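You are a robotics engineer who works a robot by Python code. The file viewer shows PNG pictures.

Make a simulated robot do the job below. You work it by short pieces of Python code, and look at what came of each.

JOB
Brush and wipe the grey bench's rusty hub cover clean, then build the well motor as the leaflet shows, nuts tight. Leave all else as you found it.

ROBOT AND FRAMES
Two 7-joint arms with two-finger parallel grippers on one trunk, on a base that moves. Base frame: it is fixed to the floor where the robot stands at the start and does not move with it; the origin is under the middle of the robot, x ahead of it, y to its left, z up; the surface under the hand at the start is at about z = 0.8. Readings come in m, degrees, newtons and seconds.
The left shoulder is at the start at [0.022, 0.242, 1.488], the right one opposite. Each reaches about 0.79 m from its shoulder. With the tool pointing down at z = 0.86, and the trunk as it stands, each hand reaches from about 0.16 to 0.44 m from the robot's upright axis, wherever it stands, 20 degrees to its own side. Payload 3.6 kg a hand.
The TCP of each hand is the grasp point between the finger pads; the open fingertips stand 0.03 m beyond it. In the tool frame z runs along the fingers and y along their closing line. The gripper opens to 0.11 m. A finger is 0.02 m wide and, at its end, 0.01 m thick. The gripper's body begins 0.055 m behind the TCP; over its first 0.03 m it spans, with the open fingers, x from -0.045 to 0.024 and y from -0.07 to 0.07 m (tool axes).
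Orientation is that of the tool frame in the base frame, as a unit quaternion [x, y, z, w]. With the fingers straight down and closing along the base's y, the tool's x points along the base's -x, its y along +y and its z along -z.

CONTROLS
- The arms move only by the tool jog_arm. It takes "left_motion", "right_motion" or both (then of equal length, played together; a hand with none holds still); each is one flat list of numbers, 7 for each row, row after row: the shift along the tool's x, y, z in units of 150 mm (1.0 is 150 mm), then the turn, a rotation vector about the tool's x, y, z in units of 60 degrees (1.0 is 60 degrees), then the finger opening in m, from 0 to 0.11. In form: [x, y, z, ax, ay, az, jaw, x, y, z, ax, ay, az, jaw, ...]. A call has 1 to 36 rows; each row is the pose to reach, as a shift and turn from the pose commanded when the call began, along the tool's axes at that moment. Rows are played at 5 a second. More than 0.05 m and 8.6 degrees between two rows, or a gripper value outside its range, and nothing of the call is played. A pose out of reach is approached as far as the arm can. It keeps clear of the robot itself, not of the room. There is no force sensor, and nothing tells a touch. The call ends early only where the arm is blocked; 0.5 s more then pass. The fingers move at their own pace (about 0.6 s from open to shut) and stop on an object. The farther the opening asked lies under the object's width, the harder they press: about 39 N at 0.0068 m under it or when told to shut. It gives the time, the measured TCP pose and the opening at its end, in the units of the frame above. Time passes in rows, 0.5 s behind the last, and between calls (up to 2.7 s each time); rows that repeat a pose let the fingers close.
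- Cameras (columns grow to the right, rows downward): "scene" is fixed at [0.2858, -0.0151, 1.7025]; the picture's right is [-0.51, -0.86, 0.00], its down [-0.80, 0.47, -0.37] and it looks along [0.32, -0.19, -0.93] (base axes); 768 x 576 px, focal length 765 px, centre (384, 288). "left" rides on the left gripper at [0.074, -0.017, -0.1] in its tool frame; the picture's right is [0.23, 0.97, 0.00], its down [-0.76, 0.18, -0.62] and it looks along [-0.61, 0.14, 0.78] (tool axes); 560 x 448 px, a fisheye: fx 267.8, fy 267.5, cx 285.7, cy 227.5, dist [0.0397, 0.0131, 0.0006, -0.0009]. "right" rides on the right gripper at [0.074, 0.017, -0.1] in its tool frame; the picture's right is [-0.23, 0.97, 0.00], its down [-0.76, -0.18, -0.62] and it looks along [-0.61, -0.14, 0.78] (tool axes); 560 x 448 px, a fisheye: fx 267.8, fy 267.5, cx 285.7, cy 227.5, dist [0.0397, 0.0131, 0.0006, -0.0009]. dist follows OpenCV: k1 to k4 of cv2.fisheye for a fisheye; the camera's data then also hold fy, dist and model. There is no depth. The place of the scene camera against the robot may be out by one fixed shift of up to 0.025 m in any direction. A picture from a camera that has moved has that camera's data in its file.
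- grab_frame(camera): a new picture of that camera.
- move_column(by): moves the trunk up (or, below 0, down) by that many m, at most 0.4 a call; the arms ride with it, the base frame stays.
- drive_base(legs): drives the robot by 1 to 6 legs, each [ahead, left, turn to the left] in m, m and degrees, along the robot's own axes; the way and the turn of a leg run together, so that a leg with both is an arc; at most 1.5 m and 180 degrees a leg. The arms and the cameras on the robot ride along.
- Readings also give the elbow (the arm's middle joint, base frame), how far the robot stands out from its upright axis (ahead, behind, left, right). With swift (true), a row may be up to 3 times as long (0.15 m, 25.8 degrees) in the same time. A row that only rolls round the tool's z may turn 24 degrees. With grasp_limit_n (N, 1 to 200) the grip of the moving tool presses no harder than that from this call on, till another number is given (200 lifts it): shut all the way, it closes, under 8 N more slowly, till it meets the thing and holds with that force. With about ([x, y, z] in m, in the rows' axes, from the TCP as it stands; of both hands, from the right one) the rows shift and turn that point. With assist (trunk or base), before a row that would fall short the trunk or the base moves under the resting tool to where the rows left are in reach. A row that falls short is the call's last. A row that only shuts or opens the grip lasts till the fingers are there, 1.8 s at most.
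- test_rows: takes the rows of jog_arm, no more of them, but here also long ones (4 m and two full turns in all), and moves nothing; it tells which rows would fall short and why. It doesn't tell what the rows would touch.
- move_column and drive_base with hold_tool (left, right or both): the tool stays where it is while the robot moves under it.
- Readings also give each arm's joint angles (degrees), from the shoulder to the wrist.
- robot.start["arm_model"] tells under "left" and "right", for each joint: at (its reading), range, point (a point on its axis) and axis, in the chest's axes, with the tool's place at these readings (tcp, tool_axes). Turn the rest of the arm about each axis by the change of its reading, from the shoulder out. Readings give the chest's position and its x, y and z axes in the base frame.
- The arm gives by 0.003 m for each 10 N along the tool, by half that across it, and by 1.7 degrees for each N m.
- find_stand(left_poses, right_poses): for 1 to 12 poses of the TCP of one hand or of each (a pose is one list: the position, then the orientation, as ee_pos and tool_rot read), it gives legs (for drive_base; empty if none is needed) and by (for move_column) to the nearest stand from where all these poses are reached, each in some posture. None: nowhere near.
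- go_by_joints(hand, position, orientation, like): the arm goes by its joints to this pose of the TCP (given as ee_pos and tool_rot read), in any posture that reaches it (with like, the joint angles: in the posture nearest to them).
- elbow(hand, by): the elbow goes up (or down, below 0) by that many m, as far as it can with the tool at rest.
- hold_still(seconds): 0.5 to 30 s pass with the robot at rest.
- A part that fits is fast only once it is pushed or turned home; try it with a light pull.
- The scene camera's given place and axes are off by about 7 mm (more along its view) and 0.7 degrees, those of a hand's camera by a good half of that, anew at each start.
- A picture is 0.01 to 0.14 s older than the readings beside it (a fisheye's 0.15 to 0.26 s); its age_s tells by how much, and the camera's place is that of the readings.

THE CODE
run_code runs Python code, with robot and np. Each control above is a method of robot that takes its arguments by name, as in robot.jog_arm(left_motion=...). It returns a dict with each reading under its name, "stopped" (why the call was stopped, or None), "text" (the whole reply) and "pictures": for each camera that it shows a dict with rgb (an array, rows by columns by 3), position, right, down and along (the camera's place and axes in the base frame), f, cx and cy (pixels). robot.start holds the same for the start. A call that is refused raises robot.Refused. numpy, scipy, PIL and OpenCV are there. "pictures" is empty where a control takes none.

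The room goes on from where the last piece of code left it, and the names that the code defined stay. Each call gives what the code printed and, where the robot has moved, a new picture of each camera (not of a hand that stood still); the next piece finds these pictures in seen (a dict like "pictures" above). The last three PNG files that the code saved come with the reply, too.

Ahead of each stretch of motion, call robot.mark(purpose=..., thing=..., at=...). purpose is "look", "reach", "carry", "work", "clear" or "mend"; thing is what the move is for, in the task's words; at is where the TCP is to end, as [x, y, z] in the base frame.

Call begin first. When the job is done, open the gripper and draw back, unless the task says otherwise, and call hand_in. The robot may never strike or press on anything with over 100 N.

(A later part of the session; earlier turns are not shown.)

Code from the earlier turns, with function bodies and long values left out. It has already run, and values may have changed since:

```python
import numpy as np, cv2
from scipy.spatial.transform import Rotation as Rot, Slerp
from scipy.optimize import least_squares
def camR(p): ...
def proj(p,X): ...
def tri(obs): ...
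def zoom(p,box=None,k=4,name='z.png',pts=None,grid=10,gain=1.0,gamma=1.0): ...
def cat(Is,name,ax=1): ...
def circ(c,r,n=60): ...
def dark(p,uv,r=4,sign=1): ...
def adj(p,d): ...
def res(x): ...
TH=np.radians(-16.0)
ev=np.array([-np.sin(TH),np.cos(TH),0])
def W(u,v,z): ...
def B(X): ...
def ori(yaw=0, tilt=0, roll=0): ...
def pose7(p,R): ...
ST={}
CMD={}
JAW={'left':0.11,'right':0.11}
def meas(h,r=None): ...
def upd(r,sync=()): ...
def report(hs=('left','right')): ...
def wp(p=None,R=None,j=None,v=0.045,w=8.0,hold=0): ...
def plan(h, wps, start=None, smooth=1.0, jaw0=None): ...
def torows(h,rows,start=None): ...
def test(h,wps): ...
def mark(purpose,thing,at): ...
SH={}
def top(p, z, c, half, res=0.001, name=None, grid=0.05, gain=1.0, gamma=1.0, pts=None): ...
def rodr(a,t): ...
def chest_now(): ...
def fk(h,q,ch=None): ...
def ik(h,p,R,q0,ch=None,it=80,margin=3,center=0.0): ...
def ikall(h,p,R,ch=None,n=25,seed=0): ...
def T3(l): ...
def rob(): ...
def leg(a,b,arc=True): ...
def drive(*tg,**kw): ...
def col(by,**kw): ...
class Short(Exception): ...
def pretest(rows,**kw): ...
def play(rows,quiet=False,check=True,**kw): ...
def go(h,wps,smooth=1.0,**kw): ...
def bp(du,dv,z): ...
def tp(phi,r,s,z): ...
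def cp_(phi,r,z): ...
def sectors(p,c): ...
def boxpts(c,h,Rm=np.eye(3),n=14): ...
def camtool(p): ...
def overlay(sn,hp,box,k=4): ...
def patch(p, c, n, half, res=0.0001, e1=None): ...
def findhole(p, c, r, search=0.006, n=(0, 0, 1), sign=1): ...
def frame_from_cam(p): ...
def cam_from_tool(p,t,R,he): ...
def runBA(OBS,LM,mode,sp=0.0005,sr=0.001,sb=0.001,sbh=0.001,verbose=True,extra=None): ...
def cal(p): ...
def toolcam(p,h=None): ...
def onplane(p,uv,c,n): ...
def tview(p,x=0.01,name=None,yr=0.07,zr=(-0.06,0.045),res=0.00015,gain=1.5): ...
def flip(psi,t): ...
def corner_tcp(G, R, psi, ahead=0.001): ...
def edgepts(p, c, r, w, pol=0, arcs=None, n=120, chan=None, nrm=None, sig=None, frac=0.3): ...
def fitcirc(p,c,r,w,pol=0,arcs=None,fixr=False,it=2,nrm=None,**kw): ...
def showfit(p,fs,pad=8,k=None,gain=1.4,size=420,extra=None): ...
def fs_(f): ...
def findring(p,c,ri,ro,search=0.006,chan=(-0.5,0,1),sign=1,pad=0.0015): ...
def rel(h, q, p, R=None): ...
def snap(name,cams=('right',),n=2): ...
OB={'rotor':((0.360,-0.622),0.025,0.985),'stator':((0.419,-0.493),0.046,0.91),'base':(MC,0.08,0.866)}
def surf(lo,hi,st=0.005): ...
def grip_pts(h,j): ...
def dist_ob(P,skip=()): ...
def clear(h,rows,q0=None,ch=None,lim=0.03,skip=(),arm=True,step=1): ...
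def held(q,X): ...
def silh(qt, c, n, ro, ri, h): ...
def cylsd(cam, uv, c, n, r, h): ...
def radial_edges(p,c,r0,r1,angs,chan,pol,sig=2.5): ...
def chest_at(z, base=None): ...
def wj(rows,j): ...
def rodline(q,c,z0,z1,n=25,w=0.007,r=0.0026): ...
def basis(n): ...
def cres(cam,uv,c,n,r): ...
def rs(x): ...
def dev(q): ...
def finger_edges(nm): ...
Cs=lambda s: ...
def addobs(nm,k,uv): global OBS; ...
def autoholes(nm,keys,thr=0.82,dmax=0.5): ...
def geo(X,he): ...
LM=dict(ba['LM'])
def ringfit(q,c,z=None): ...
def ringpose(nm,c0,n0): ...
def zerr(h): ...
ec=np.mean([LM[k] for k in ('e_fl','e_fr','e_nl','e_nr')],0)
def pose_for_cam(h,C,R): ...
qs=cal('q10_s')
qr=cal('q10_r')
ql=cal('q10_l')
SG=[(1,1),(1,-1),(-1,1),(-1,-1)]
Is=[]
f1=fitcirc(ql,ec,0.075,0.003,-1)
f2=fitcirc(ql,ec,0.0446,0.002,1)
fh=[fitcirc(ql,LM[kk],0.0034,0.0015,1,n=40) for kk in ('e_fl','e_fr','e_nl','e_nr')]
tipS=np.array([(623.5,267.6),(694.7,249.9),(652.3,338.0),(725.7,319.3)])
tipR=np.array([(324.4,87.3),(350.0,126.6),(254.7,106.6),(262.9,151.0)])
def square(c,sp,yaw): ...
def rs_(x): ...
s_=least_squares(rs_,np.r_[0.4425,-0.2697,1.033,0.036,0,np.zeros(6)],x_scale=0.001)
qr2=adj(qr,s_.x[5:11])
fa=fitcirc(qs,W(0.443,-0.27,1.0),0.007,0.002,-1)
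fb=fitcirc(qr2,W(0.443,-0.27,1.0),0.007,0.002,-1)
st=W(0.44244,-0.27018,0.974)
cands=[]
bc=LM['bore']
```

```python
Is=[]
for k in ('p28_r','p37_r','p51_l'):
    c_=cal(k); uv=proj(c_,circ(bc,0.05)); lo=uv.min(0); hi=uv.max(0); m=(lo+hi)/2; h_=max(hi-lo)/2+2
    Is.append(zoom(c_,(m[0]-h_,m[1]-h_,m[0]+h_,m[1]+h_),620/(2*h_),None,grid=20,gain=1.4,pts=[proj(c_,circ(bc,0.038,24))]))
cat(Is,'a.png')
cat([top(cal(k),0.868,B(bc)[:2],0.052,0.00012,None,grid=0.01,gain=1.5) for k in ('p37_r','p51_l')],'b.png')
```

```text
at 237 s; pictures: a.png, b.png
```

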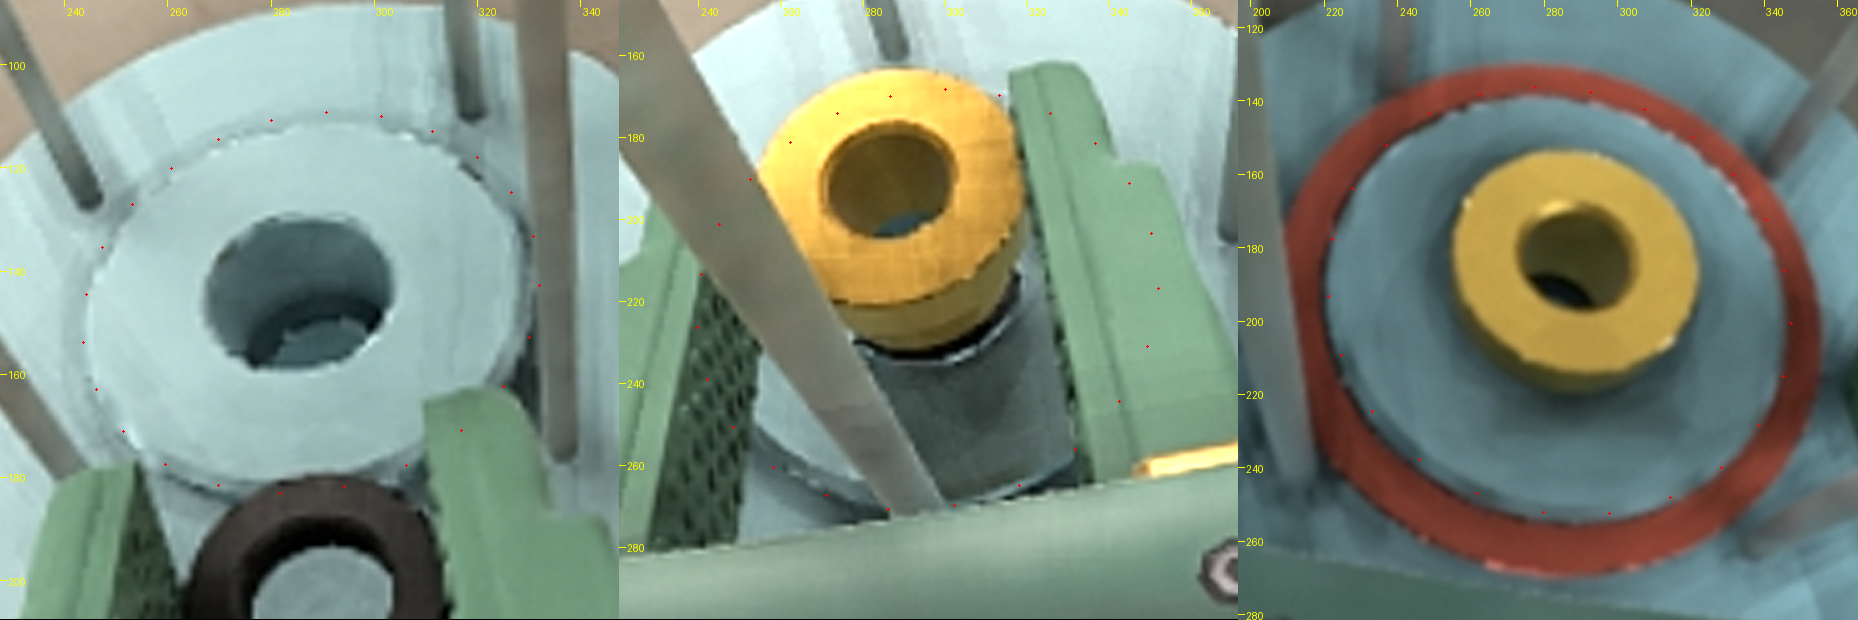

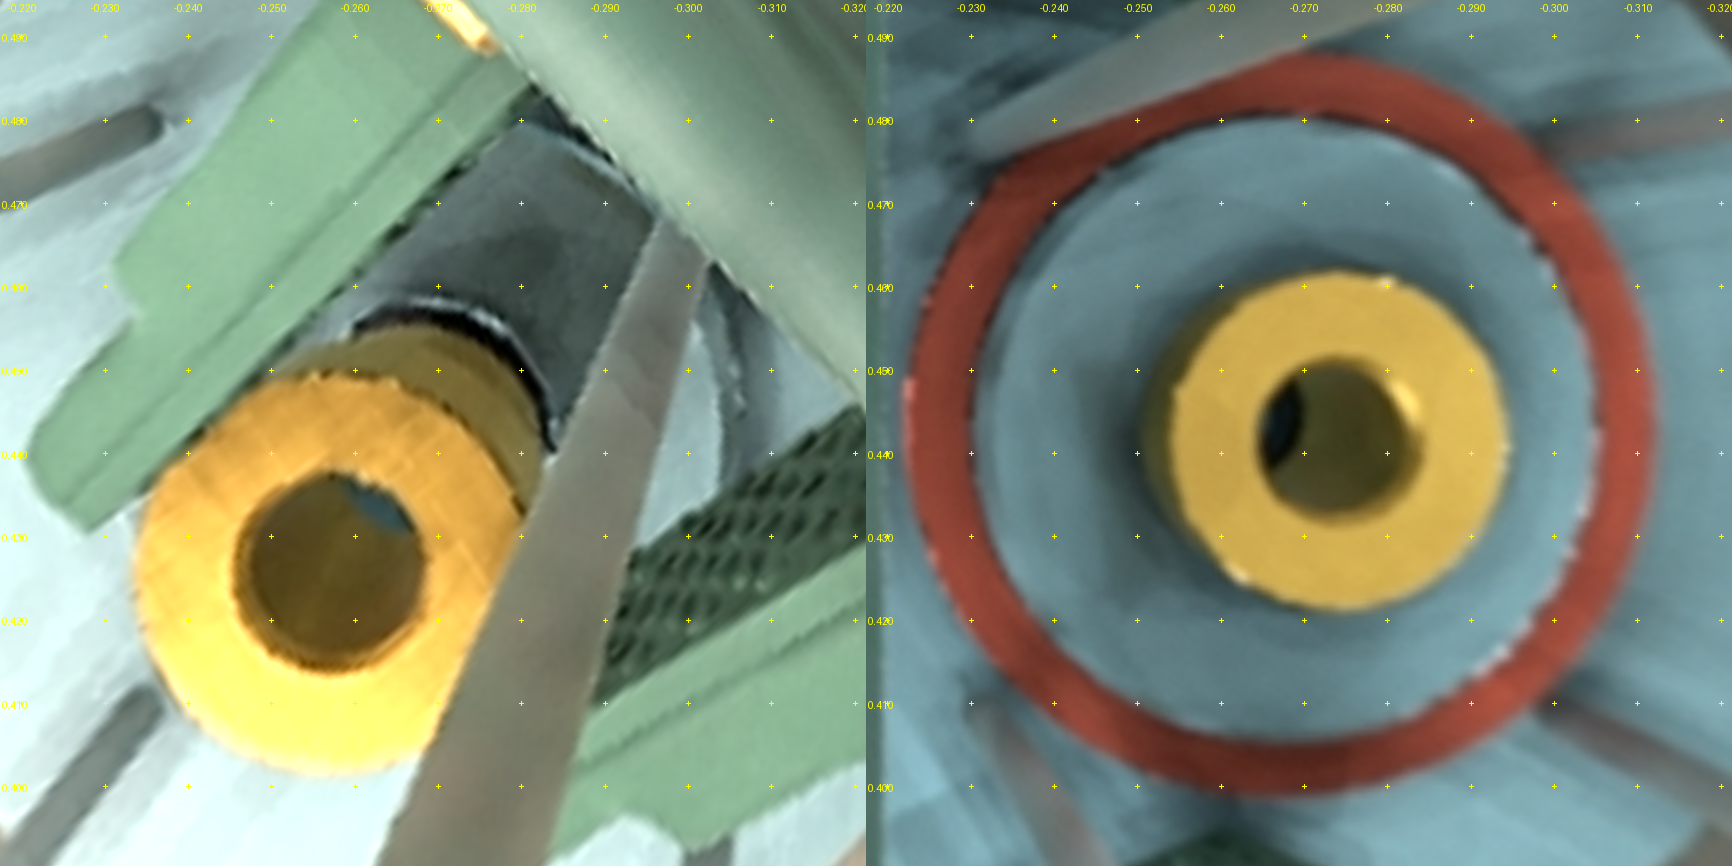

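```python
def platefit(cams,c0,R0,circles,holes,rh=0.0034,it=3,fix_tilt=False,w0=0.003,hw=3.0,verbose=True,hsearch=0.0015):
    # plate frame: z = top normal; circles: list of (r,pol,chan,arcs,dz) or dict per camera; holes: Nx3 in plate frame
    c=np.array(c0,float); R=R0
    for k in range(it):
        obs=[]
        n=R.apply([0,0,1.])
        for ci,(cam,cs,hs) in enumerate(cams):
            for (r,pol,chan,arcs,dz) in (cs if cs is not None else circles):
                uv,X,_=edgepts(cam,c+dz*n,r,w0 if k==0 else 0.0012,pol,arcs,chan=chan,nrm=n)
                if len(uv)>5: obs.append(('c',cam,uv,r,dz,ci))
            for hi in (hs if hs is not None else range(len(holes))):
                uv,sc=findhole(cam,c+R.apply(holes[hi]),rh,search=w0 if k==0 else hsearch,n=n)
                if uv is not None and sc>0.7: obs.append(('h',cam,uv,hi,sc,ci))
        def rs(x,split=False):
            c2=c+x[:3]; R2=R*Rot.from_rotvec(x[3:6]*([0,0,1] if fix_tilt else 1)); n2=R2.apply([0,0,1.]); out=[]
            for o in obs:
                if o[0]=='c':
                    cc=c2+o[4]*n2; P=onplane(o[1],o[2],cc,n2); d=P-cc; Q=cc+d/np.linalg.norm(d,axis=1)[:,None]*o[3]
                    # distance in pixels across the edge
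                    T=np.cross(n2,d); T/=np.linalg.norm(T,axis=1)[:,None]; a=proj(o[1],Q); t=proj(o[1],Q+1e-4*T)-a; t/=np.linalg.norm(t,axis=1)[:,None]; e=o[2]-a
                    out.append(e[:,0]*t[:,1]-e[:,1]*t[:,0])
                else: out.append(hw*(proj(o[1],c2+R2.apply(holes[o[3]]))-o[2]))
            return out if split else np.r_[np.concatenate(out),x[3:6]*0.1]
        s=least_squares(rs,np.zeros(6),loss='cauchy',f_scale=0.5,x_scale=[1e-3]*3+[1e-2]*3)
        res_=rs(s.x,True); c=c+s.x[:3]; R=R*Rot.from_rotvec(s.x[3:6]*([0,0,1] if fix_tilt else 1))
    if verbose:
        for o,r_ in zip(obs,res_): print('  cam',o[5],('circle %.4f n %d med %.2f mad %.2f'%(o[3],len(r_),np.median(r_),np.median(np.abs(r_)))) if o[0]=='c' else 'hole %d sc %.2f res %s'%(o[3],o[4],(r_/hw).round(2)))
    return c,R,obs
def showplate(obs,ci=0,size=700,gain=1.3):
    os_=[o for o in obs if o[5]==ci]; cam=os_[0][1]; pts=[np.reshape(o[2],(-1,2)) for o in os_]; uv=np.concatenate(pts); lo=uv.min(0)-10; hi=uv.max(0)+10
    return zoom(cam,(*lo,*hi),size/max(hi-lo),None,pts=pts,grid=20,gain=gain)
RB=Rot.from_euler('z',TH)
def pr(c,R): print('c',np.round(B(c)*1000,2),'rot deg',np.round(np.degrees((RB.inv()*R).as_rotvec()),2))
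H4=np.array([[0.0359*a,0.0359*b,0] for a,b in SG])
BLUE=[-0.6,0,1.0]
cE,RE,obs=platefit([(ql,None,None)],ec,RB,[(0.075,-1,BLUE,None,0),(0.0446,1,None,None,0)],H4); pr(cE,RE)
cE,RE,obs=platefit([(ql,None,None)],ec,RB,[(0.075,-1,BLUE,None,0),(0.0446,1,None,None,0)],H4,fix_tilt=True); pr(cE,RE)
c2_,R2_,obs=platefit([(cal('q1_s'),None,None)],ec,RB,[(0.075,-1,BLUE,None,0),(0.0446,1,None,None,0)],H4,fix_tilt=True); pr(c2_,R2_)
print(dev(ql),B(ql['tool'][0]),np.degrees(B((ql['tool'][1]*ori(-90).inv()).as_rotvec())))
```

```text
cam 0 circle 0.0750 n 113 med 0.06 mad 0.21
  cam 0 circle 0.0446 n 89 med -0.05 mad 0.21
  cam 0 hole 0 sc 0.98 res [-0.05 -0.09]
  cam 0 hole 1 sc 0.98 res [-0.01 -0.08]
  cam 0 hole 2 sc 0.99 res [ 0.26 -0.16]
  cam 0 hole 3 sc 0.99 res [ 0.09 -0.09]
c [379.87 237.82 841.76] rot deg [-0.26  0.16 -0.2 ]
  cam 0 circle 0.0750 n 114 med 0.05 mad 0.24
  cam 0 circle 0.0446 n 89 med -0.09 mad 0.21
  cam 0 hole 0 sc 0.98 res [-0.15  0.02]
  cam 0 hole 1 sc 0.98 res [ 0.02 -0.04]
  cam 0 hole 2 sc 0.99 res [ 0.06 -0.06]
  cam 0 hole 3 sc 0.99 res [ 0.18 -0.15]
c [379.87 237.85 841.92] rot deg [ 0.    0.   -0.16]
  cam 0 circle 0.0750 n 86 med 0.04 mad 0.14
  cam 0 circle 0.0446 n 112 med 0.04 mad 0.14
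  cam 0 hole 0 sc 0.98 res [0.07 0.07]
  cam 0 hole 1 sc 0.98 res [0.16 0.03]
  cam 0 hole 3 sc 0.97 res [ 0.05 -0.05]
c [379.79 237.7  842.29] rot deg [0.   0.   0.05]
[ 0.6489 -0.6004 -0.5159] [0.4405 0.2375 0.8835] [-0.0874  0.0945  0.1413]
at 237 s; pictures: none, as the robot has not moved
```

```python
gE=cE+W(0.0592,0,0.007); pc=rel('left',ql,gE); print(B(gE),B(pc))
play({'left':plan('left',[wp(pc+[0,0,0.006],v=0.02),wp(pc,j=0.046,v=0.008,hold=1),wp(j=0.0,hold=2)])},grasp_limit_n=200)
snap('q11',('left',))
mark('carry','end bell',W(0.502,-0.27,1.02))
go('left',[wp(pc+[0,0,0.012],v=0.008),wp(pc+W(0.004,-0.004,0.05),v=0.02),wp(pc+W(0.006,-0.006,0.058),v=0.008,hold=2)])
snap('q12',('left','right','scene'))
Rt0=ori(-90).inv()*RB; ct0=ori(-90).inv().apply(cE-gE)
for nm in ('q11_l','q12_l'):
    ct,Rt,obs=platefit([(toolcam(nm),None,None)],ct0,Rt0,[(0.075,-1,BLUE,None,0),(0.0446,1,None,None,0)],H4); print(ct*1000,ct0*1000,np.degrees((Rt0.inv()*Rt).as_rotvec()))
showplate(obs).save('a.png')
```

```text
[0.4391 0.2378 0.8489] [0.4384 0.2384 0.8494]
left B [0.4394 0.2371 0.8462] err mm [ 0.9 -1.4 -3.2] deg [-0.11  0.23  0.15] jaw 0.0274 J [28.9, 90.8, -47.1, 132.7, 94.4, -82.0, -14.8] elb [0.251 0.43  1.148]
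t 238.7 stopped None base [0.06, -0.1285, -21.8] chest [0.1156, -0.1551, 1.1612] [-0.275, 0.488]
left B [0.4458 0.2329 0.9069] err mm [ 1.3  0.4 -0.5] deg [-0.07 -0.09  0.15] jaw 0.0285 J [33.7, 94.2, -40.1, 136.4, 107.7, -90.8, -12.0] elb [0.247 0.431 1.171]
t 240.5 stopped None base [0.0601, -0.1285, -21.8] chest [0.1163, -0.1547, 1.1612] [-0.275, 0.488]
  cam 0 circle 0.0750 n 84 med -0.03 mad 0.22
  cam 0 circle 0.0446 n 92 med -0.03 mad 0.17
  cam 0 hole 0 sc 0.98 res [-0.04 -0.73]
  cam 0 hole 2 sc 0.99 res [ 0.2  -0.07]
  cam 0 hole 3 sc 0.99 res [ 0.47 -0.  ]
[  0.8205 -58.5775   7.5752] [  0.  -59.2   7. ] [-0.0494 -0.2291 -0.043 ]
  cam 0 circle 0.0750 n 61 med 0.02 mad 0.58
  cam 0 circle 0.0446 n 61 med 0.05 mad 0.97
[ -0.514  -59.4645   6.9009] [  0.  -59.2   7. ] [1.1881 0.2026 0.0863]
at 240 s; pictures: scene, left, a.png
```

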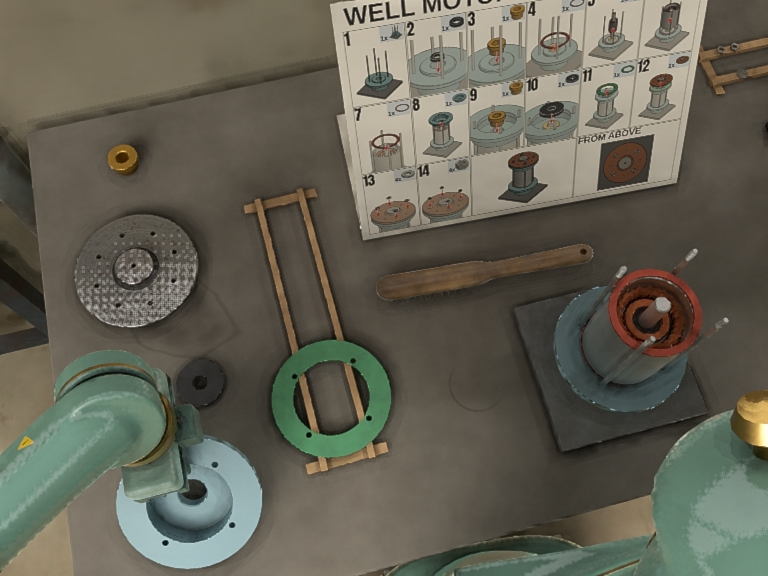

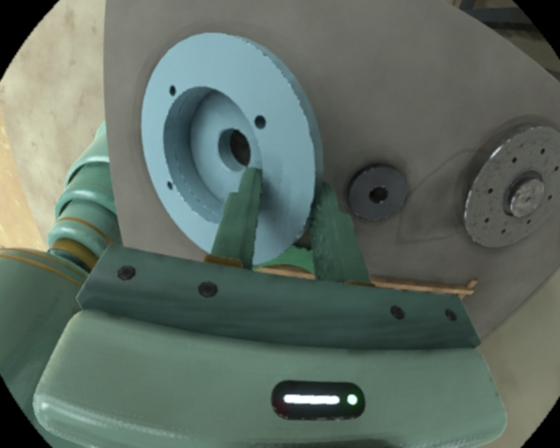

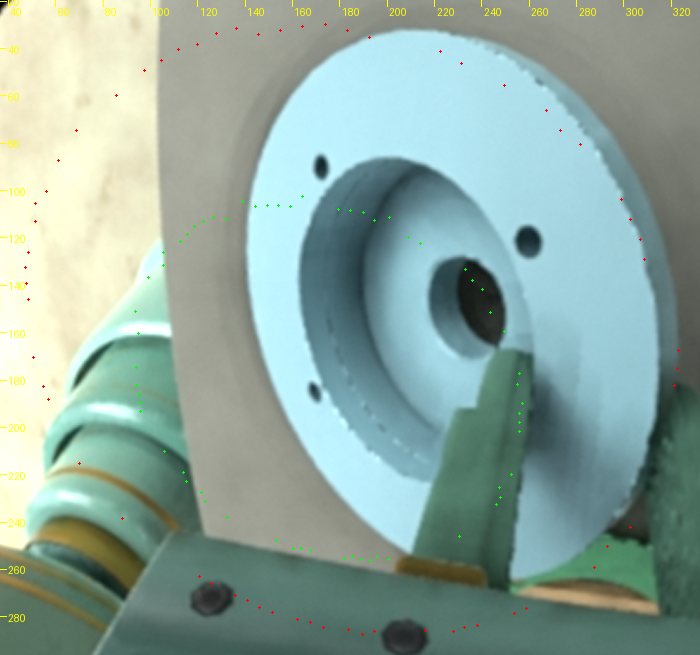

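```python
ql2=cal('q12_l')
hp={0:(260,121.5),2:(172,90),3:(169.5,185.5)}
def rs_(x):
    R=Rot.from_rotvec(x[3:])*RB; return np.concatenate([proj(ql2,x[:3]+R.apply(H4[i]))-uv for i,uv in hp.items()])
s_=least_squares(rs_,np.r_[cE+[0,0,0.02],-0.5*ev],x_scale=[1e-3]*3+[1e-2]*3); c_=s_.x[:3]; R_=Rot.from_rotvec(s_.x[3:])*RB; pr(c_,R_)
c_,R_,obs=platefit([(ql2,None,None)],c_,R_,[(0.075,-1,BLUE,None,0),(0.0446,1,None,None,0)],H4); pr(c_,R_)
for r_,dz in ((0.075,-0.01),(0.057,-0.036),(0.038,-0.041)):
    P=B(c_+R_.apply(circ([0,0,dz],r_))); print(r_,P[P[:,2].argmin()])
print(held(ql2,c_+R_.apply([[0.0435,0,0],[0.075,0,0],[0.075,0,-0.01],[0.0435,0,-0.027]])))
zoom(SH['q12_r'],(210,30,300,120),9,'a.png',gain=1.2)
zoom(SH['q12_l'],(200,130,380,290),5,'b.png',gain=1.6)
```

```text
c [394.19 232.66 860.97] rot deg [ -0.07 -32.98  -0.03]
  cam 0 circle 0.0750 n 109 med -0.03 mad 0.18
  cam 0 circle 0.0446 n 95 med 0.04 mad 0.21
  cam 0 hole 0 sc 0.99 res [ 0.28 -0.07]
  cam 0 hole 2 sc 0.99 res [ 0.25 -0.07]
  cam 0 hole 3 sc 0.97 res [0.18 0.01]
c [394.06 232.39 860.04] rot deg [ -0.16 -32.93  -0.11]
0.075 [0.3365 0.2324 0.8109]
0.057 [0.3658 0.2323 0.7988]
0.038 [0.3845 0.2323 0.805 ]
[[ 0.0006 -0.0152  0.0244]
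 [ 0.0006  0.0112  0.0073]
 [ 0.0005  0.0167  0.0157]
 [ 0.0005 -0.0006  0.0471]]
at 240 s; pictures: a.png, b.png
```

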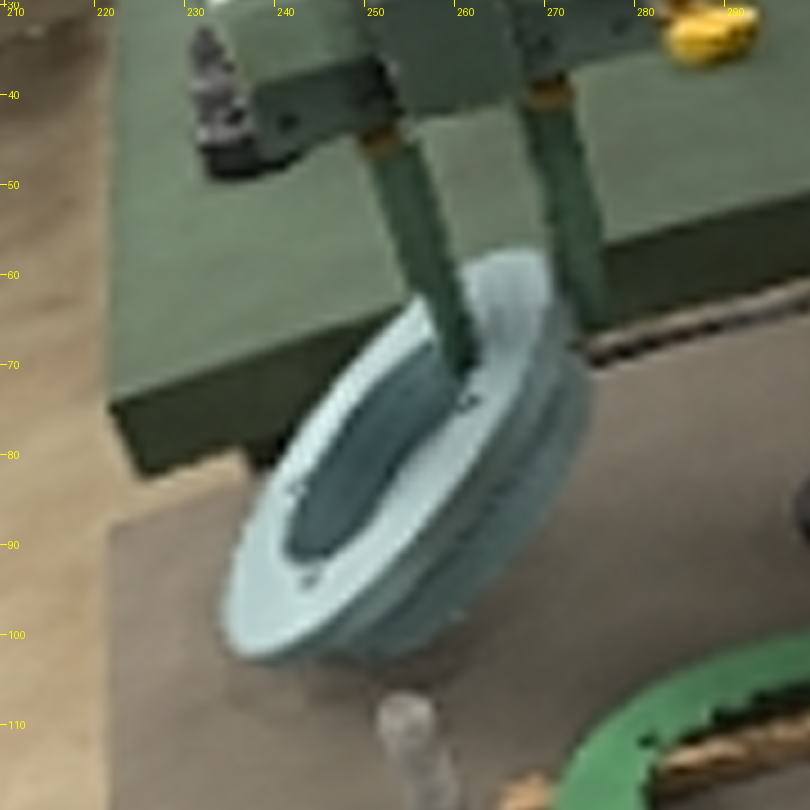

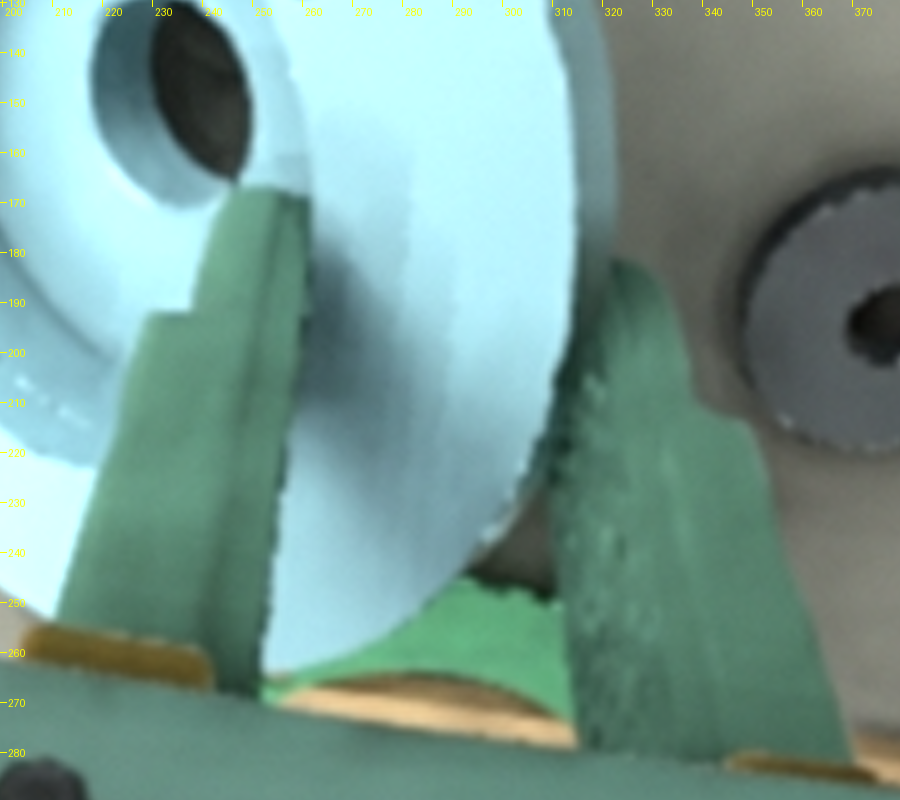

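```python
for k in ['p5%d_r'%i for i in range(2,10)]+['p6%d_r'%i for i in range(0,8)]+['q4_l','q6_l','q7_l','q10_l','q11_l','q12_l']:
    if k in SH and 'cmd' in SH[k]:
        c_=cal(k); print(k,B(c_['tool'][0]).round(3),SH[k]['jaw'],dev(c_).round(1),(B(SH[k]['tcp'][0]-c_['cmd'][0])*1000).round(1),np.degrees(B((c_['tool'][1]*c_['cmd'][1].inv()).as_rotvec())).round(2))
print(ST['text'])
tview(SH['q10_l'],0.0,'a.png')
```

```text
p53_r [ 0.359 -0.62   1.04 ] 0.0398 [-0.6  2.2 -0.1] [-1.2  2.2  0.8] [0.01 0.12 0.  ]
p54_r [ 0.364 -0.619  0.976] 0.0156 [0.3 0.7 0.5] [-0.9  2.1  1.5] [-0.07 -0.08  0.15]
p55_r [ 0.443 -0.364  1.101] 0.0156 [0.5 0.7 0.8] [-0.   2.   0.7] [-0.06 -0.06  0.11]
p56_r [ 0.444 -0.267  1.05 ] 0.0156 [0.7 0.8 1.2] [0.4 2.  0.5] [ 0.06 -0.02  0.09]
p57_r [ 0.443 -0.268  1.031] 0.0156 [ 0.1  1.  -0.5] [-0.3  1.2 -0.1] [-0.   -0.07 -0.03]
p58_r [ 0.442 -0.267  0.996] 0.0156 [-1.1  2.   4. ] [-1.8  2.   3.9] [-0.11 -0.1  -0.01]
p59_r [ 0.418 -0.492  0.965] 0.1089 [-0.8  1.7  0.3] [-1.4  2.1  0.8] [-0.01 -0.05  0.05]
p60_r [ 0.425 -0.487  0.915] 0.089 [0.  2.6 0.2] [-0.5  2.6  1. ] [ 0.13 -0.1   0.11]
p61_r [ 0.425 -0.489  0.945] 0.089 [0.3 1.2 0.6] [-0.6  1.2  0.7] [0.03 0.17 0.03]
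p62_r [ 0.443 -0.267  1.156] 0.089 [-0.4  2.1 -0.4] [-0.3  2.  -0.4] [0.14 0.21 0.04]
p63_r [ 0.443 -0.269  1.066] 0.089 [-0.4  0.9 -0.5] [-0.6  0.1  0.9] [-0.01  0.18  0.01]
p64_r [ 0.442 -0.269  1.032] 0.089 [-1.2 -0.1  0.6] [-0.7  0.5  0.5] [0.02 0.14 0.08]
p65_r [ 0.442 -0.267  0.986] 0.089 [-1.1  1.5  0.2] [-0.8  1.4  0.2] [-0.    0.12  0.07]
p66_r [ 0.444 -0.268  0.98 ] 0.089 [-0.2  0.9  7.8] [-2.   2.6  8. ] [-0.01 -0.04  0.1 ]
p67_r [ 0.444 -0.267  0.999] 0.1 [ 0.3  2.6 -0.3] [ 1.   2.  -0.1] [-0.01  0.13  0.09]
q4_l [0.711 0.067 0.856] 0.1045 [ 0.9 -0.1 -0.5] [ 0.4 -0.1 -1.6] [ 0.02  0.14 -0.1 ]
q6_l [0.704 0.066 0.887] 0.0913 [ 0.  -1.6 -0.4] [ 0.7  0.9 -2.9] [-0.1  -0.33 -0.09]
q7_l [ 0.443 -0.27   1.072] 0.0913 [ 0.2 -0.9 -0.1] [ 0.5 -0.8 -0.9] [-0.01 -0.16 -0.02]
q10_l [0.44  0.238 0.883] 0.052 [ 0.6 -0.6 -0.5] [-0.8  0.5 -1.7] [-0.09  0.09  0.14]
q11_l [0.438 0.237 0.848] 0.0274 [-0.  -1.5 -1.4] [ 0.9 -1.4 -3.2] [-0.15  0.18  0.23]
q12_l [0.446 0.232 0.908] 0.0285 [ 1.3 -0.7  0.7] [ 1.3  0.4 -0.5] [ 0.01 -0.06  0.03]
clock: 240.5
left_ee_pos: [0.4927, 0.101, 0.9069]
left_tool_rot: [0.798, 0.603, 0.0, 0.001]
left_gripper_width: 0.0285
left_joint angles: [33.7, 94.2, -40.1, 136.4, 107.7, -90.8, -12.0]
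left_elbow: [0.3558, 0.3462, 1.1707]
right_ee_pos: [0.2898, -0.4957, 1.0627]
right_tool_rot: [0.673, 0.451, 0.486, -0.328]
right_gripper_width: 0.1
right_joint angles: [46.8, 95.3, -47.1, 124.7, -35.2, 66.6, -109.0]
right_elbow: [-0.0647, -0.6822, 1.1766]
left joints allow a turn about the tool's z of: [160.0, -180.0]
trunk travel left (down, up): [-0.275, 0.488]
robot x, y, heading: [0.0601, -0.1285, -21.8]
stands out: [0.416, 0.325, 0.623, 0.62]
chest position: [0.1163, -0.1547, 1.1612]
chest axes: [[0.9146, -0.3662, -0.1715], [0.3716, 0.9284, -0.0006], [0.1595, -0.0632, 0.9852]]
at 240 s; pictures: a.png
```

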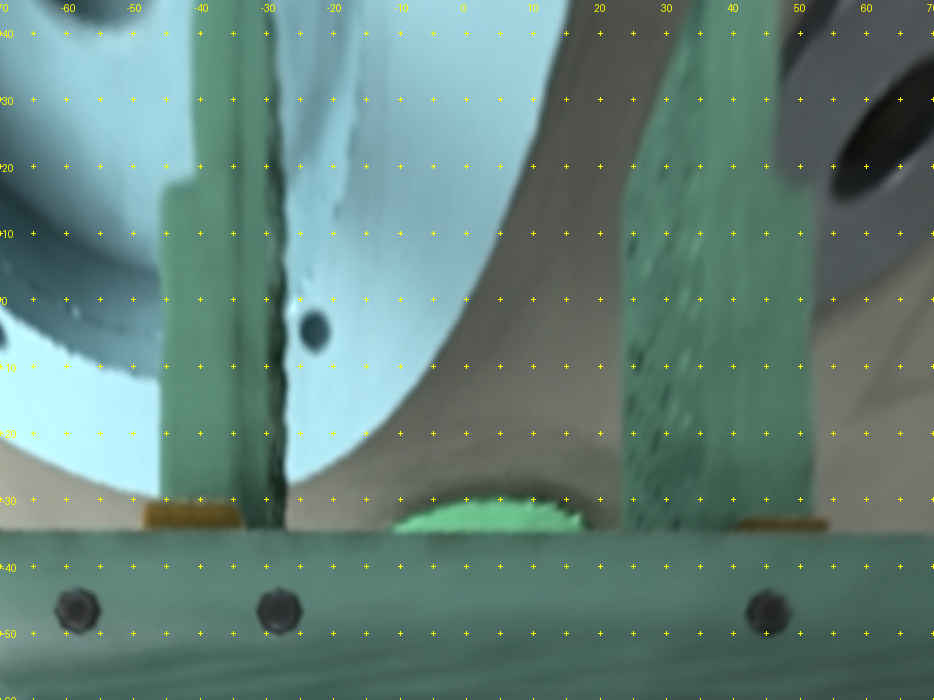

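```python
def rot2(p,t): t=np.radians(t); return np.array([p[0]*np.cos(t)-p[1]*np.sin(t),p[0]*np.sin(t)+p[1]*np.cos(t)])
P1=np.array([-0.057,-0.035]);P2=np.array([-0.037,-0.0418]);F=np.array([0.075,-0.010])
th0=32.9; c2d=np.array([0.39406,0.86004]); p1w=c2d+rot2(P1,th0); ths=np.degrees(np.arctan2(P1[1]-P2[1],P2[0]-P1[0])); p2w=p1w+rot2(P2-P1,ths)
def Fw(t): return p1w+rot2(F-P1,t) if t>=ths else p2w+rot2(F-P2,t)
print(p1w,ths,p2w,Fw(th0),Fw(0))
t0=B(CMD['left'][0]); d0=np.array([t0[0],t0[2]])-Fw(th0); print(d0)
wps=[]
for t in np.linspace(th0,0,8)[1:]:
    p=Fw(t)+d0+[0.0005,0]; wps.append(wp(W(p[0],t0[1],p[1]),v=0.011 if t>8 else 0.006))
wps[-1]['hold']=2
print([B(w_['p']).round(4).tolist() for w_ in wps])
mark('mend','end bell',wps[-1]['p'])
go('left',wps)
snap('q13',('left','scene'))
ql=cal('q13_l'); c0=W(B(CMD['left'][0])[0]-0.059,t0[1],0.8418)
cE,RE,obs=platefit([(ql,None,None)],c0,RB,[(0.075,-1,BLUE,None,0),(0.0446,1,None,None,0)],H4,w0=0.005); pr(cE,RE); print(dev(ql))
showplate(obs).save('a.png')
```

```text
[0.3652 0.7997] 18.778033222445522 [0.3863 0.7997] [0.4625 0.8924] [0.4983 0.8315]
[-0.018   0.0151]
[[0.4522, 0.2324, 0.8992], [0.4588, 0.2324, 0.8903], [0.4646, 0.2324, 0.881], [0.4697, 0.2324, 0.8729], [0.4741, 0.2324, 0.8644], [0.4778, 0.2324, 0.8556], [0.4808, 0.2324, 0.8465]]
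left B [0.4801 0.2333 0.8568] err mm [-0.7  0.8 10.3] deg [ 0.12  0.34 -0.01] jaw 0.0275 J [32.1, 81.8, -41.4, 125.7, 101.6, -95.4, -13.8] elb [0.271 0.42  1.108]
t 242.5 stopped None base [0.0599, -0.1285, -21.8] chest [0.1132, -0.1552, 1.162] [-0.275, 0.488]
  cam 0 circle 0.0750 n 89 med 0.05 mad 0.23
  cam 0 circle 0.0446 n 93 med -0.11 mad 0.23
  cam 0 hole 0 sc 0.98 res [-0.03 -0.26]
  cam 0 hole 2 sc 0.99 res [ 0.14 -0.05]
  cam 0 hole 3 sc 0.99 res [ 0.35 -0.11]
c [420.74 233.75 841.27] rot deg [-0.05 -0.16 -0.08]
[-1.4154  0.5599 11.3949]
at 243 s; pictures: scene, left, a.png
```

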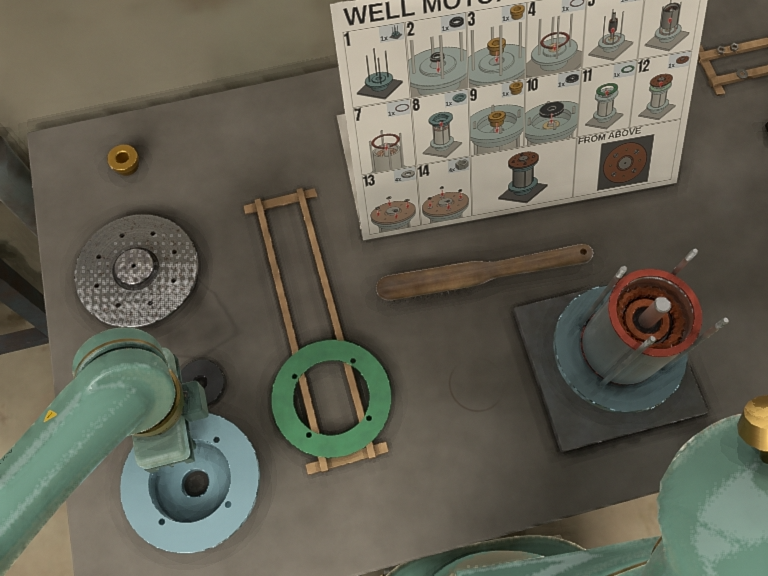

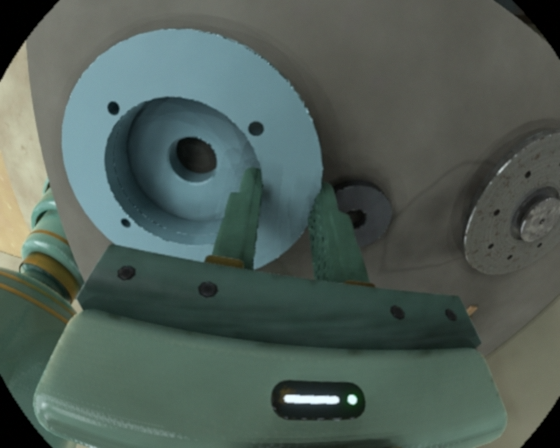

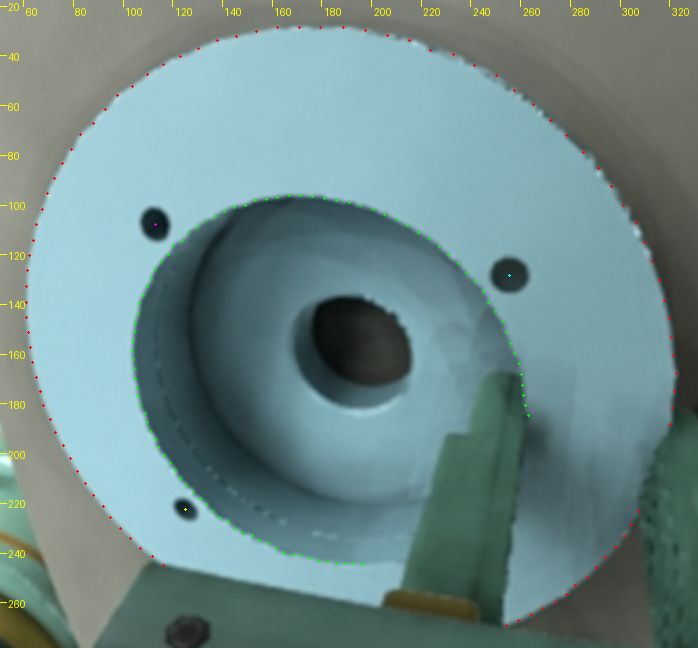

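```python
cb=B(CMD['left'][0]); e=B(cE)
pB=W(e[0],e[1]+0.0005,0.849)
mark('mend','end bell',pB)
rows=plan('left',[wp(W(cb[0],cb[1],0.857),v=0.012,hold=1),wp(j=0.044,hold=1),wp(W(cb[0],cb[1],0.884),v=0.025),wp(W(e[0]+0.003,e[1],0.884),j=0.054,v=0.035),wp(pB+[0,0,0.008],v=0.025),wp(pB,v=0.008,hold=2)])
play({'left':rows})
snap('q14',('left',))
ql=cal('q14_l'); cE,RE,obs=platefit([(ql,None,None)],cE,RB,[(0.075,-1,BLUE,None,0),(0.0446,1,None,None,0)],H4,w0=0.004); pr(cE,RE); print(dev(ql),held(ql,cE)*1000)
showplate(obs).save('a.png')
```

```text
left B [0.4207 0.2346 0.8478] err mm [ 0.   0.3 -1.2] deg [ 0.11 -0.23 -0.01] jaw 0.0569 J [25.9, 93.5, -47.2, 136.5, 90.6, -78.5, -12.8] elb [0.249 0.432 1.166]
t 245.0 stopped None base [0.0601, -0.1285, -21.8] chest [0.1149, -0.1541, 1.1625] [-0.275, 0.488]
  cam 0 circle 0.0750 n 77 med 0.02 mad 0.20
  cam 0 circle 0.0446 n 92 med -0.13 mad 0.34
  cam 0 hole 0 sc 0.99 res [-0.08 -0.02]
  cam 0 hole 1 sc 0.99 res [ 0.2  -0.02]
  cam 0 hole 2 sc 0.98 res [ 0.27 -0.07]
c [421.54 231.7  837.53] rot deg [-0.25 -0.11 -0.13]
[ 0.5947 -1.8749 -1.4543] [-0.673   0.1794 10.0145]
at 245 s; pictures: scene, left, a.png
```

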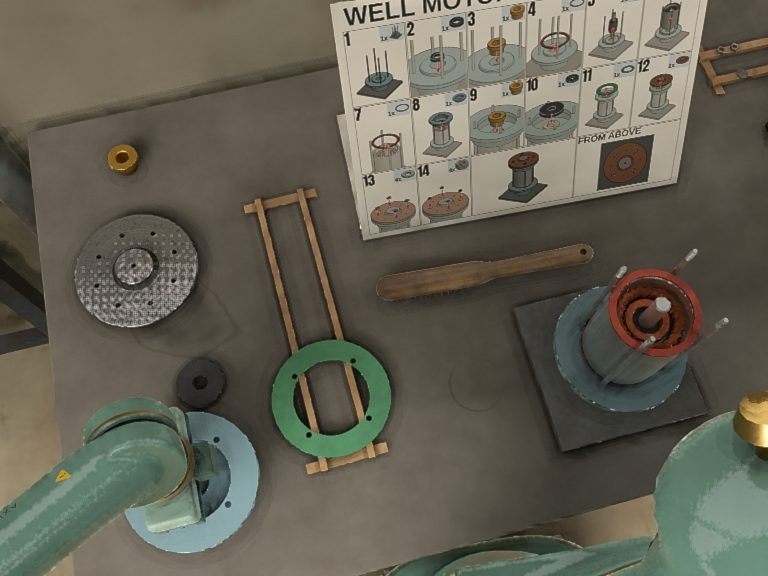

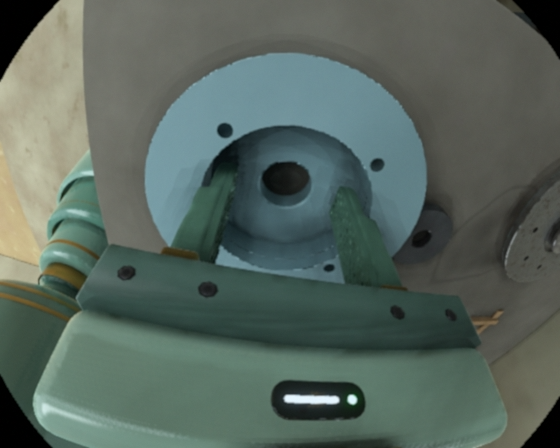

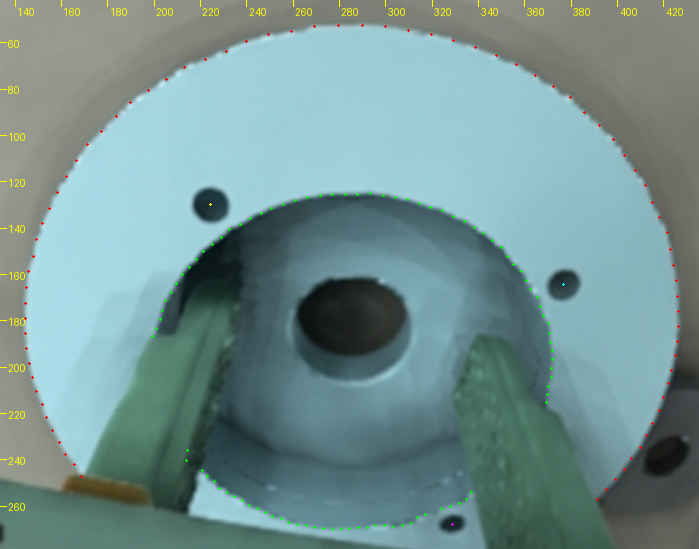

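```python
r=go('left',[wp(j=0.082,hold=3)]); print(r['text'][:200])
snap('q15',('left',))
ql=cal('q15_l'); cE,RE,obs=platefit([(ql,None,None)],W(0.4207,0.2338,0.8415),RB,[(0.075,-1,BLUE,None,0),(0.0446,1,None,None,0)],H4,w0=0.004); pr(cE,RE); print(dev(ql),held(ql,cE)*1000)
showplate(obs).save('a.png')
```

```text
left B [0.4212 0.2349 0.8477] err mm [ 0.4  0.6 -1.3] deg [ 0.11 -0.23  0.06] jaw 0.0688 J [25.9, 93.5, -47.2, 136.4, 90.6, -78.5, -12.7] elb [0.249 0.432 1.166]
t 250.6 stopped None base [0.0601, -0.1285, -21.8] chest [0.115, -0.1539, 1.1625] [-0.275, 0.488]
clock: 250.6
left_ee_pos: [0.4696, 0.1097, 0.8477]
left_tool_rot: [0.798, 0.602, 0.002, 0.001]
left_gripper_width: 0.0688
left_joint angles: [25.9, 93.5, -47.2, 136.4, 90.6, -78.5, -12.7]
left_elbow: 
  cam 0 circle 0.0750 n 72 med 0.05 mad 0.17
  cam 0 circle 0.0446 n 80 med 0.04 mad 0.31
  cam 0 hole 0 sc 0.98 res [-0.16 -0.02]
  cam 0 hole 1 sc 0.96 res [ 0.15 -0.01]
  cam 0 hole 2 sc 0.98 res [ 0.14 -0.07]
c [421.9  232.25 840.99] rot deg [-0.17 -0.12 -0.  ]
[ 1.0986 -1.5124 -1.5676] [-0.4841  0.04    6.4454]
at 252 s; pictures: scene, left, a.png
```

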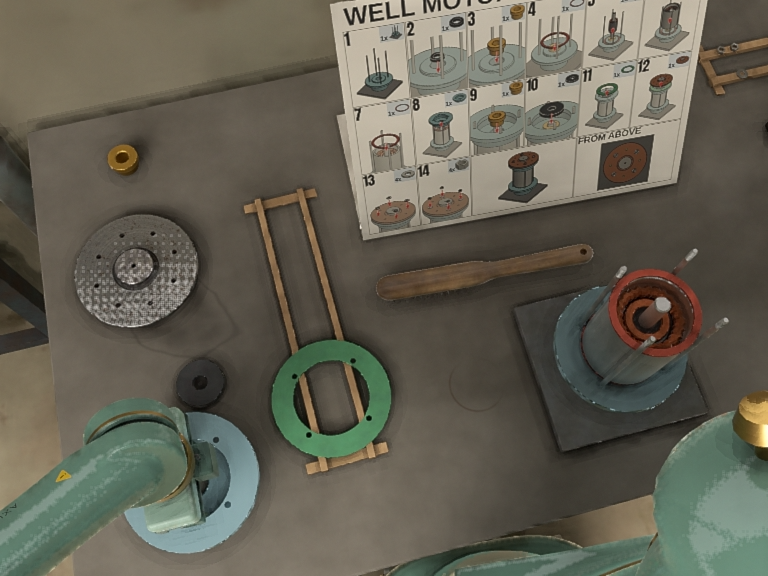

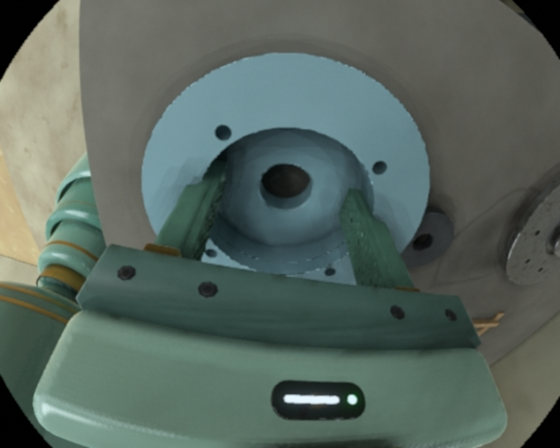

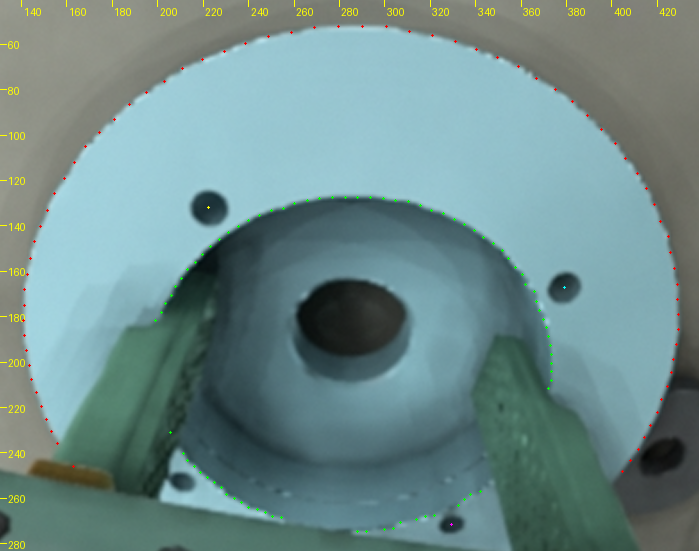

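```python
p0=CMD['left'][0]; R0=CMD['left'][1]
mark('carry','end bell',W(0.4426,-0.2697,1.02))
rows=[(p0+[0,0,dz],R0,0.0722) for dz in (0.002,0.006,0.010,0.012,0.0125)]
play({'left':rows})
snap('q16',('left','right'))
ql=cal('q16_l'); c1,R1,obs=platefit([(ql,None,None)],cE+[0,0,0.0125],RB,[(0.075,-1,BLUE,None,0),(0.0446,1,None,None,0)],H4,w0=0.004); pr(c1,R1); print(dev(ql),held(ql,c1)*1000)
cat([showplate(obs),zoom(SH['q16_r'],(220,40,310,120),7,None)],'a.png')
```

```text
left B [0.4223 0.2349 0.8541] err mm [ 1.6  0.7 -7.4] deg [0.   0.   0.15] jaw 0.0687 J [26.4, 94.2, -46.3, 137.0, 92.6, -79.4, -12.8] elb [0.248 0.431 1.167]
t 254.7 stopped None base [0.0601, -0.1285, -21.8] chest [0.1157, -0.154, 1.1606] [-0.275, 0.488]
  cam 0 circle 0.0750 n 72 med 0.05 mad 0.19
  cam 0 circle 0.0446 n 75 med -0.10 mad 0.28
  cam 0 hole 0 sc 0.98 res [-0.25 -0.03]
  cam 0 hole 1 sc 0.95 res [0.16 0.  ]
  cam 0 hole 2 sc 0.98 res [ 0.1  -0.11]
c [422.92 232.98 848.57] rot deg [-0.22 -0.01  0.04]
[ 2.1566 -0.8004 -6.4525] [-0.4686  0.023   6.4759]
at 255 s; pictures: scene, left, a.png
```

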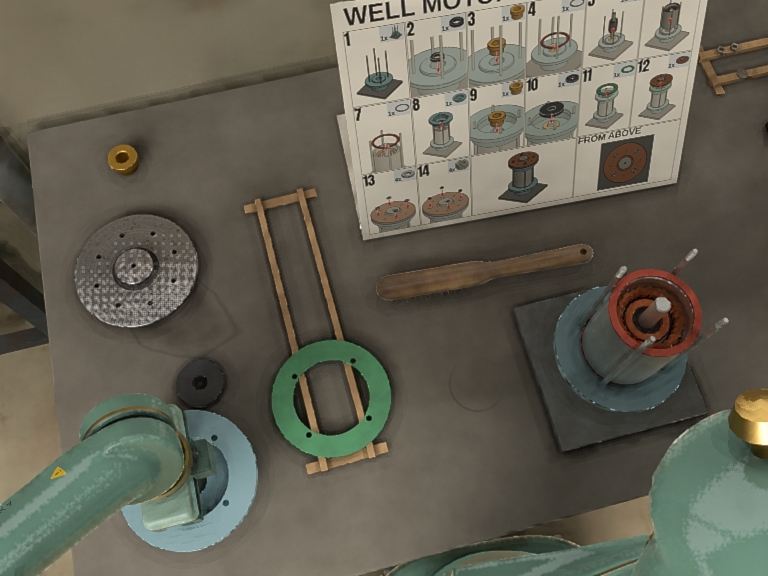

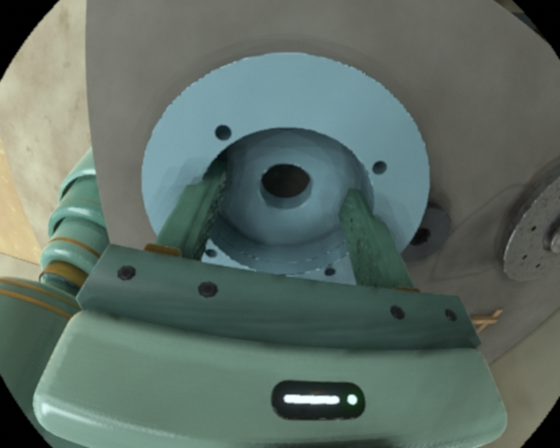

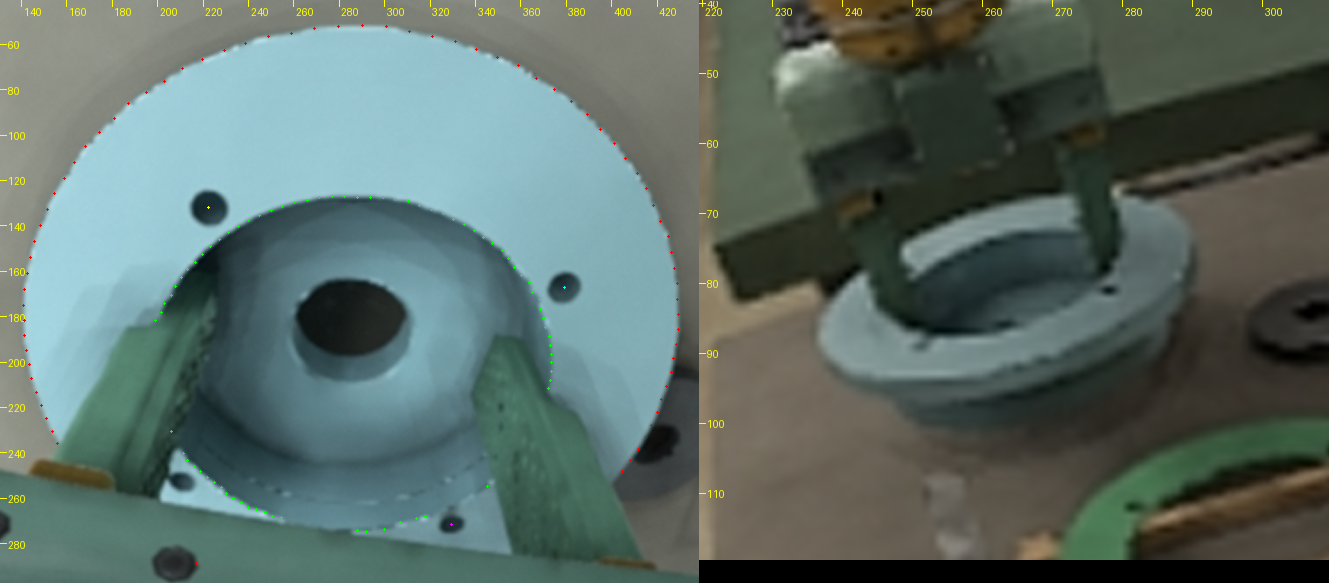

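```python
ctE,RtE=held(ql,c1),ql['tool'][1].inv()*R1
JAW['left']=0.082
p0=B(CMD['left'][0])
rows=plan('left',[wp(W(0.435,0.225,0.90),v=0.02),wp(W(0.50,0.12,0.99),v=0.035),wp(W(0.49,-0.08,1.09),v=0.04),wp(W(0.455,-0.19,1.112),v=0.035),wp(W(0.4426,-0.262,1.11),v=0.025),wp(W(0.4426,-0.2695,1.102),v=0.01),wp(W(0.4426,-0.2695,1.098),v=0.003),wp(W(0.4426,-0.2695,1.0975),v=0.0004)])
clear('left',wj(rows,0.069),lim=0.04); print(pretest({'left':rows}))
for p,R,j in rows:
    b=B(p); d=min(np.hypot(*(b[:2]-OB['rod%d'%i][0])) for i in range(4))
    if d<0.11: print(b.round(3),round(d,3),'bottom',round(b[2]-0.0065-0.042-0.007,3))
```

```text
rows 24 ikerr 0.0001 q [ 106.  -12.  -72.   86.  147. -138.   67.] elbow [0.48 0.   1.2 ] []
(True, 'every row is in reach')
[ 0.471 -0.14   1.102] 0.095 bottom 1.046
[ 0.461 -0.171  1.108] 0.065 bottom 1.053
[ 0.453 -0.199  1.112] 0.043 bottom 1.056
[ 0.449 -0.223  1.111] 0.031 bottom 1.056
[ 0.445 -0.246  1.11 ] 0.035 bottom 1.055
[ 0.443 -0.264  1.107] 0.046 bottom 1.052
[ 0.443 -0.269  1.102] 0.05 bottom 1.046
[ 0.443 -0.27   1.099] 0.05 bottom 1.043
[ 0.443 -0.27   1.098] 0.05 bottom 1.042
[ 0.443 -0.27   1.098] 0.05 bottom 1.042
at 255 s; pictures: scene
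```

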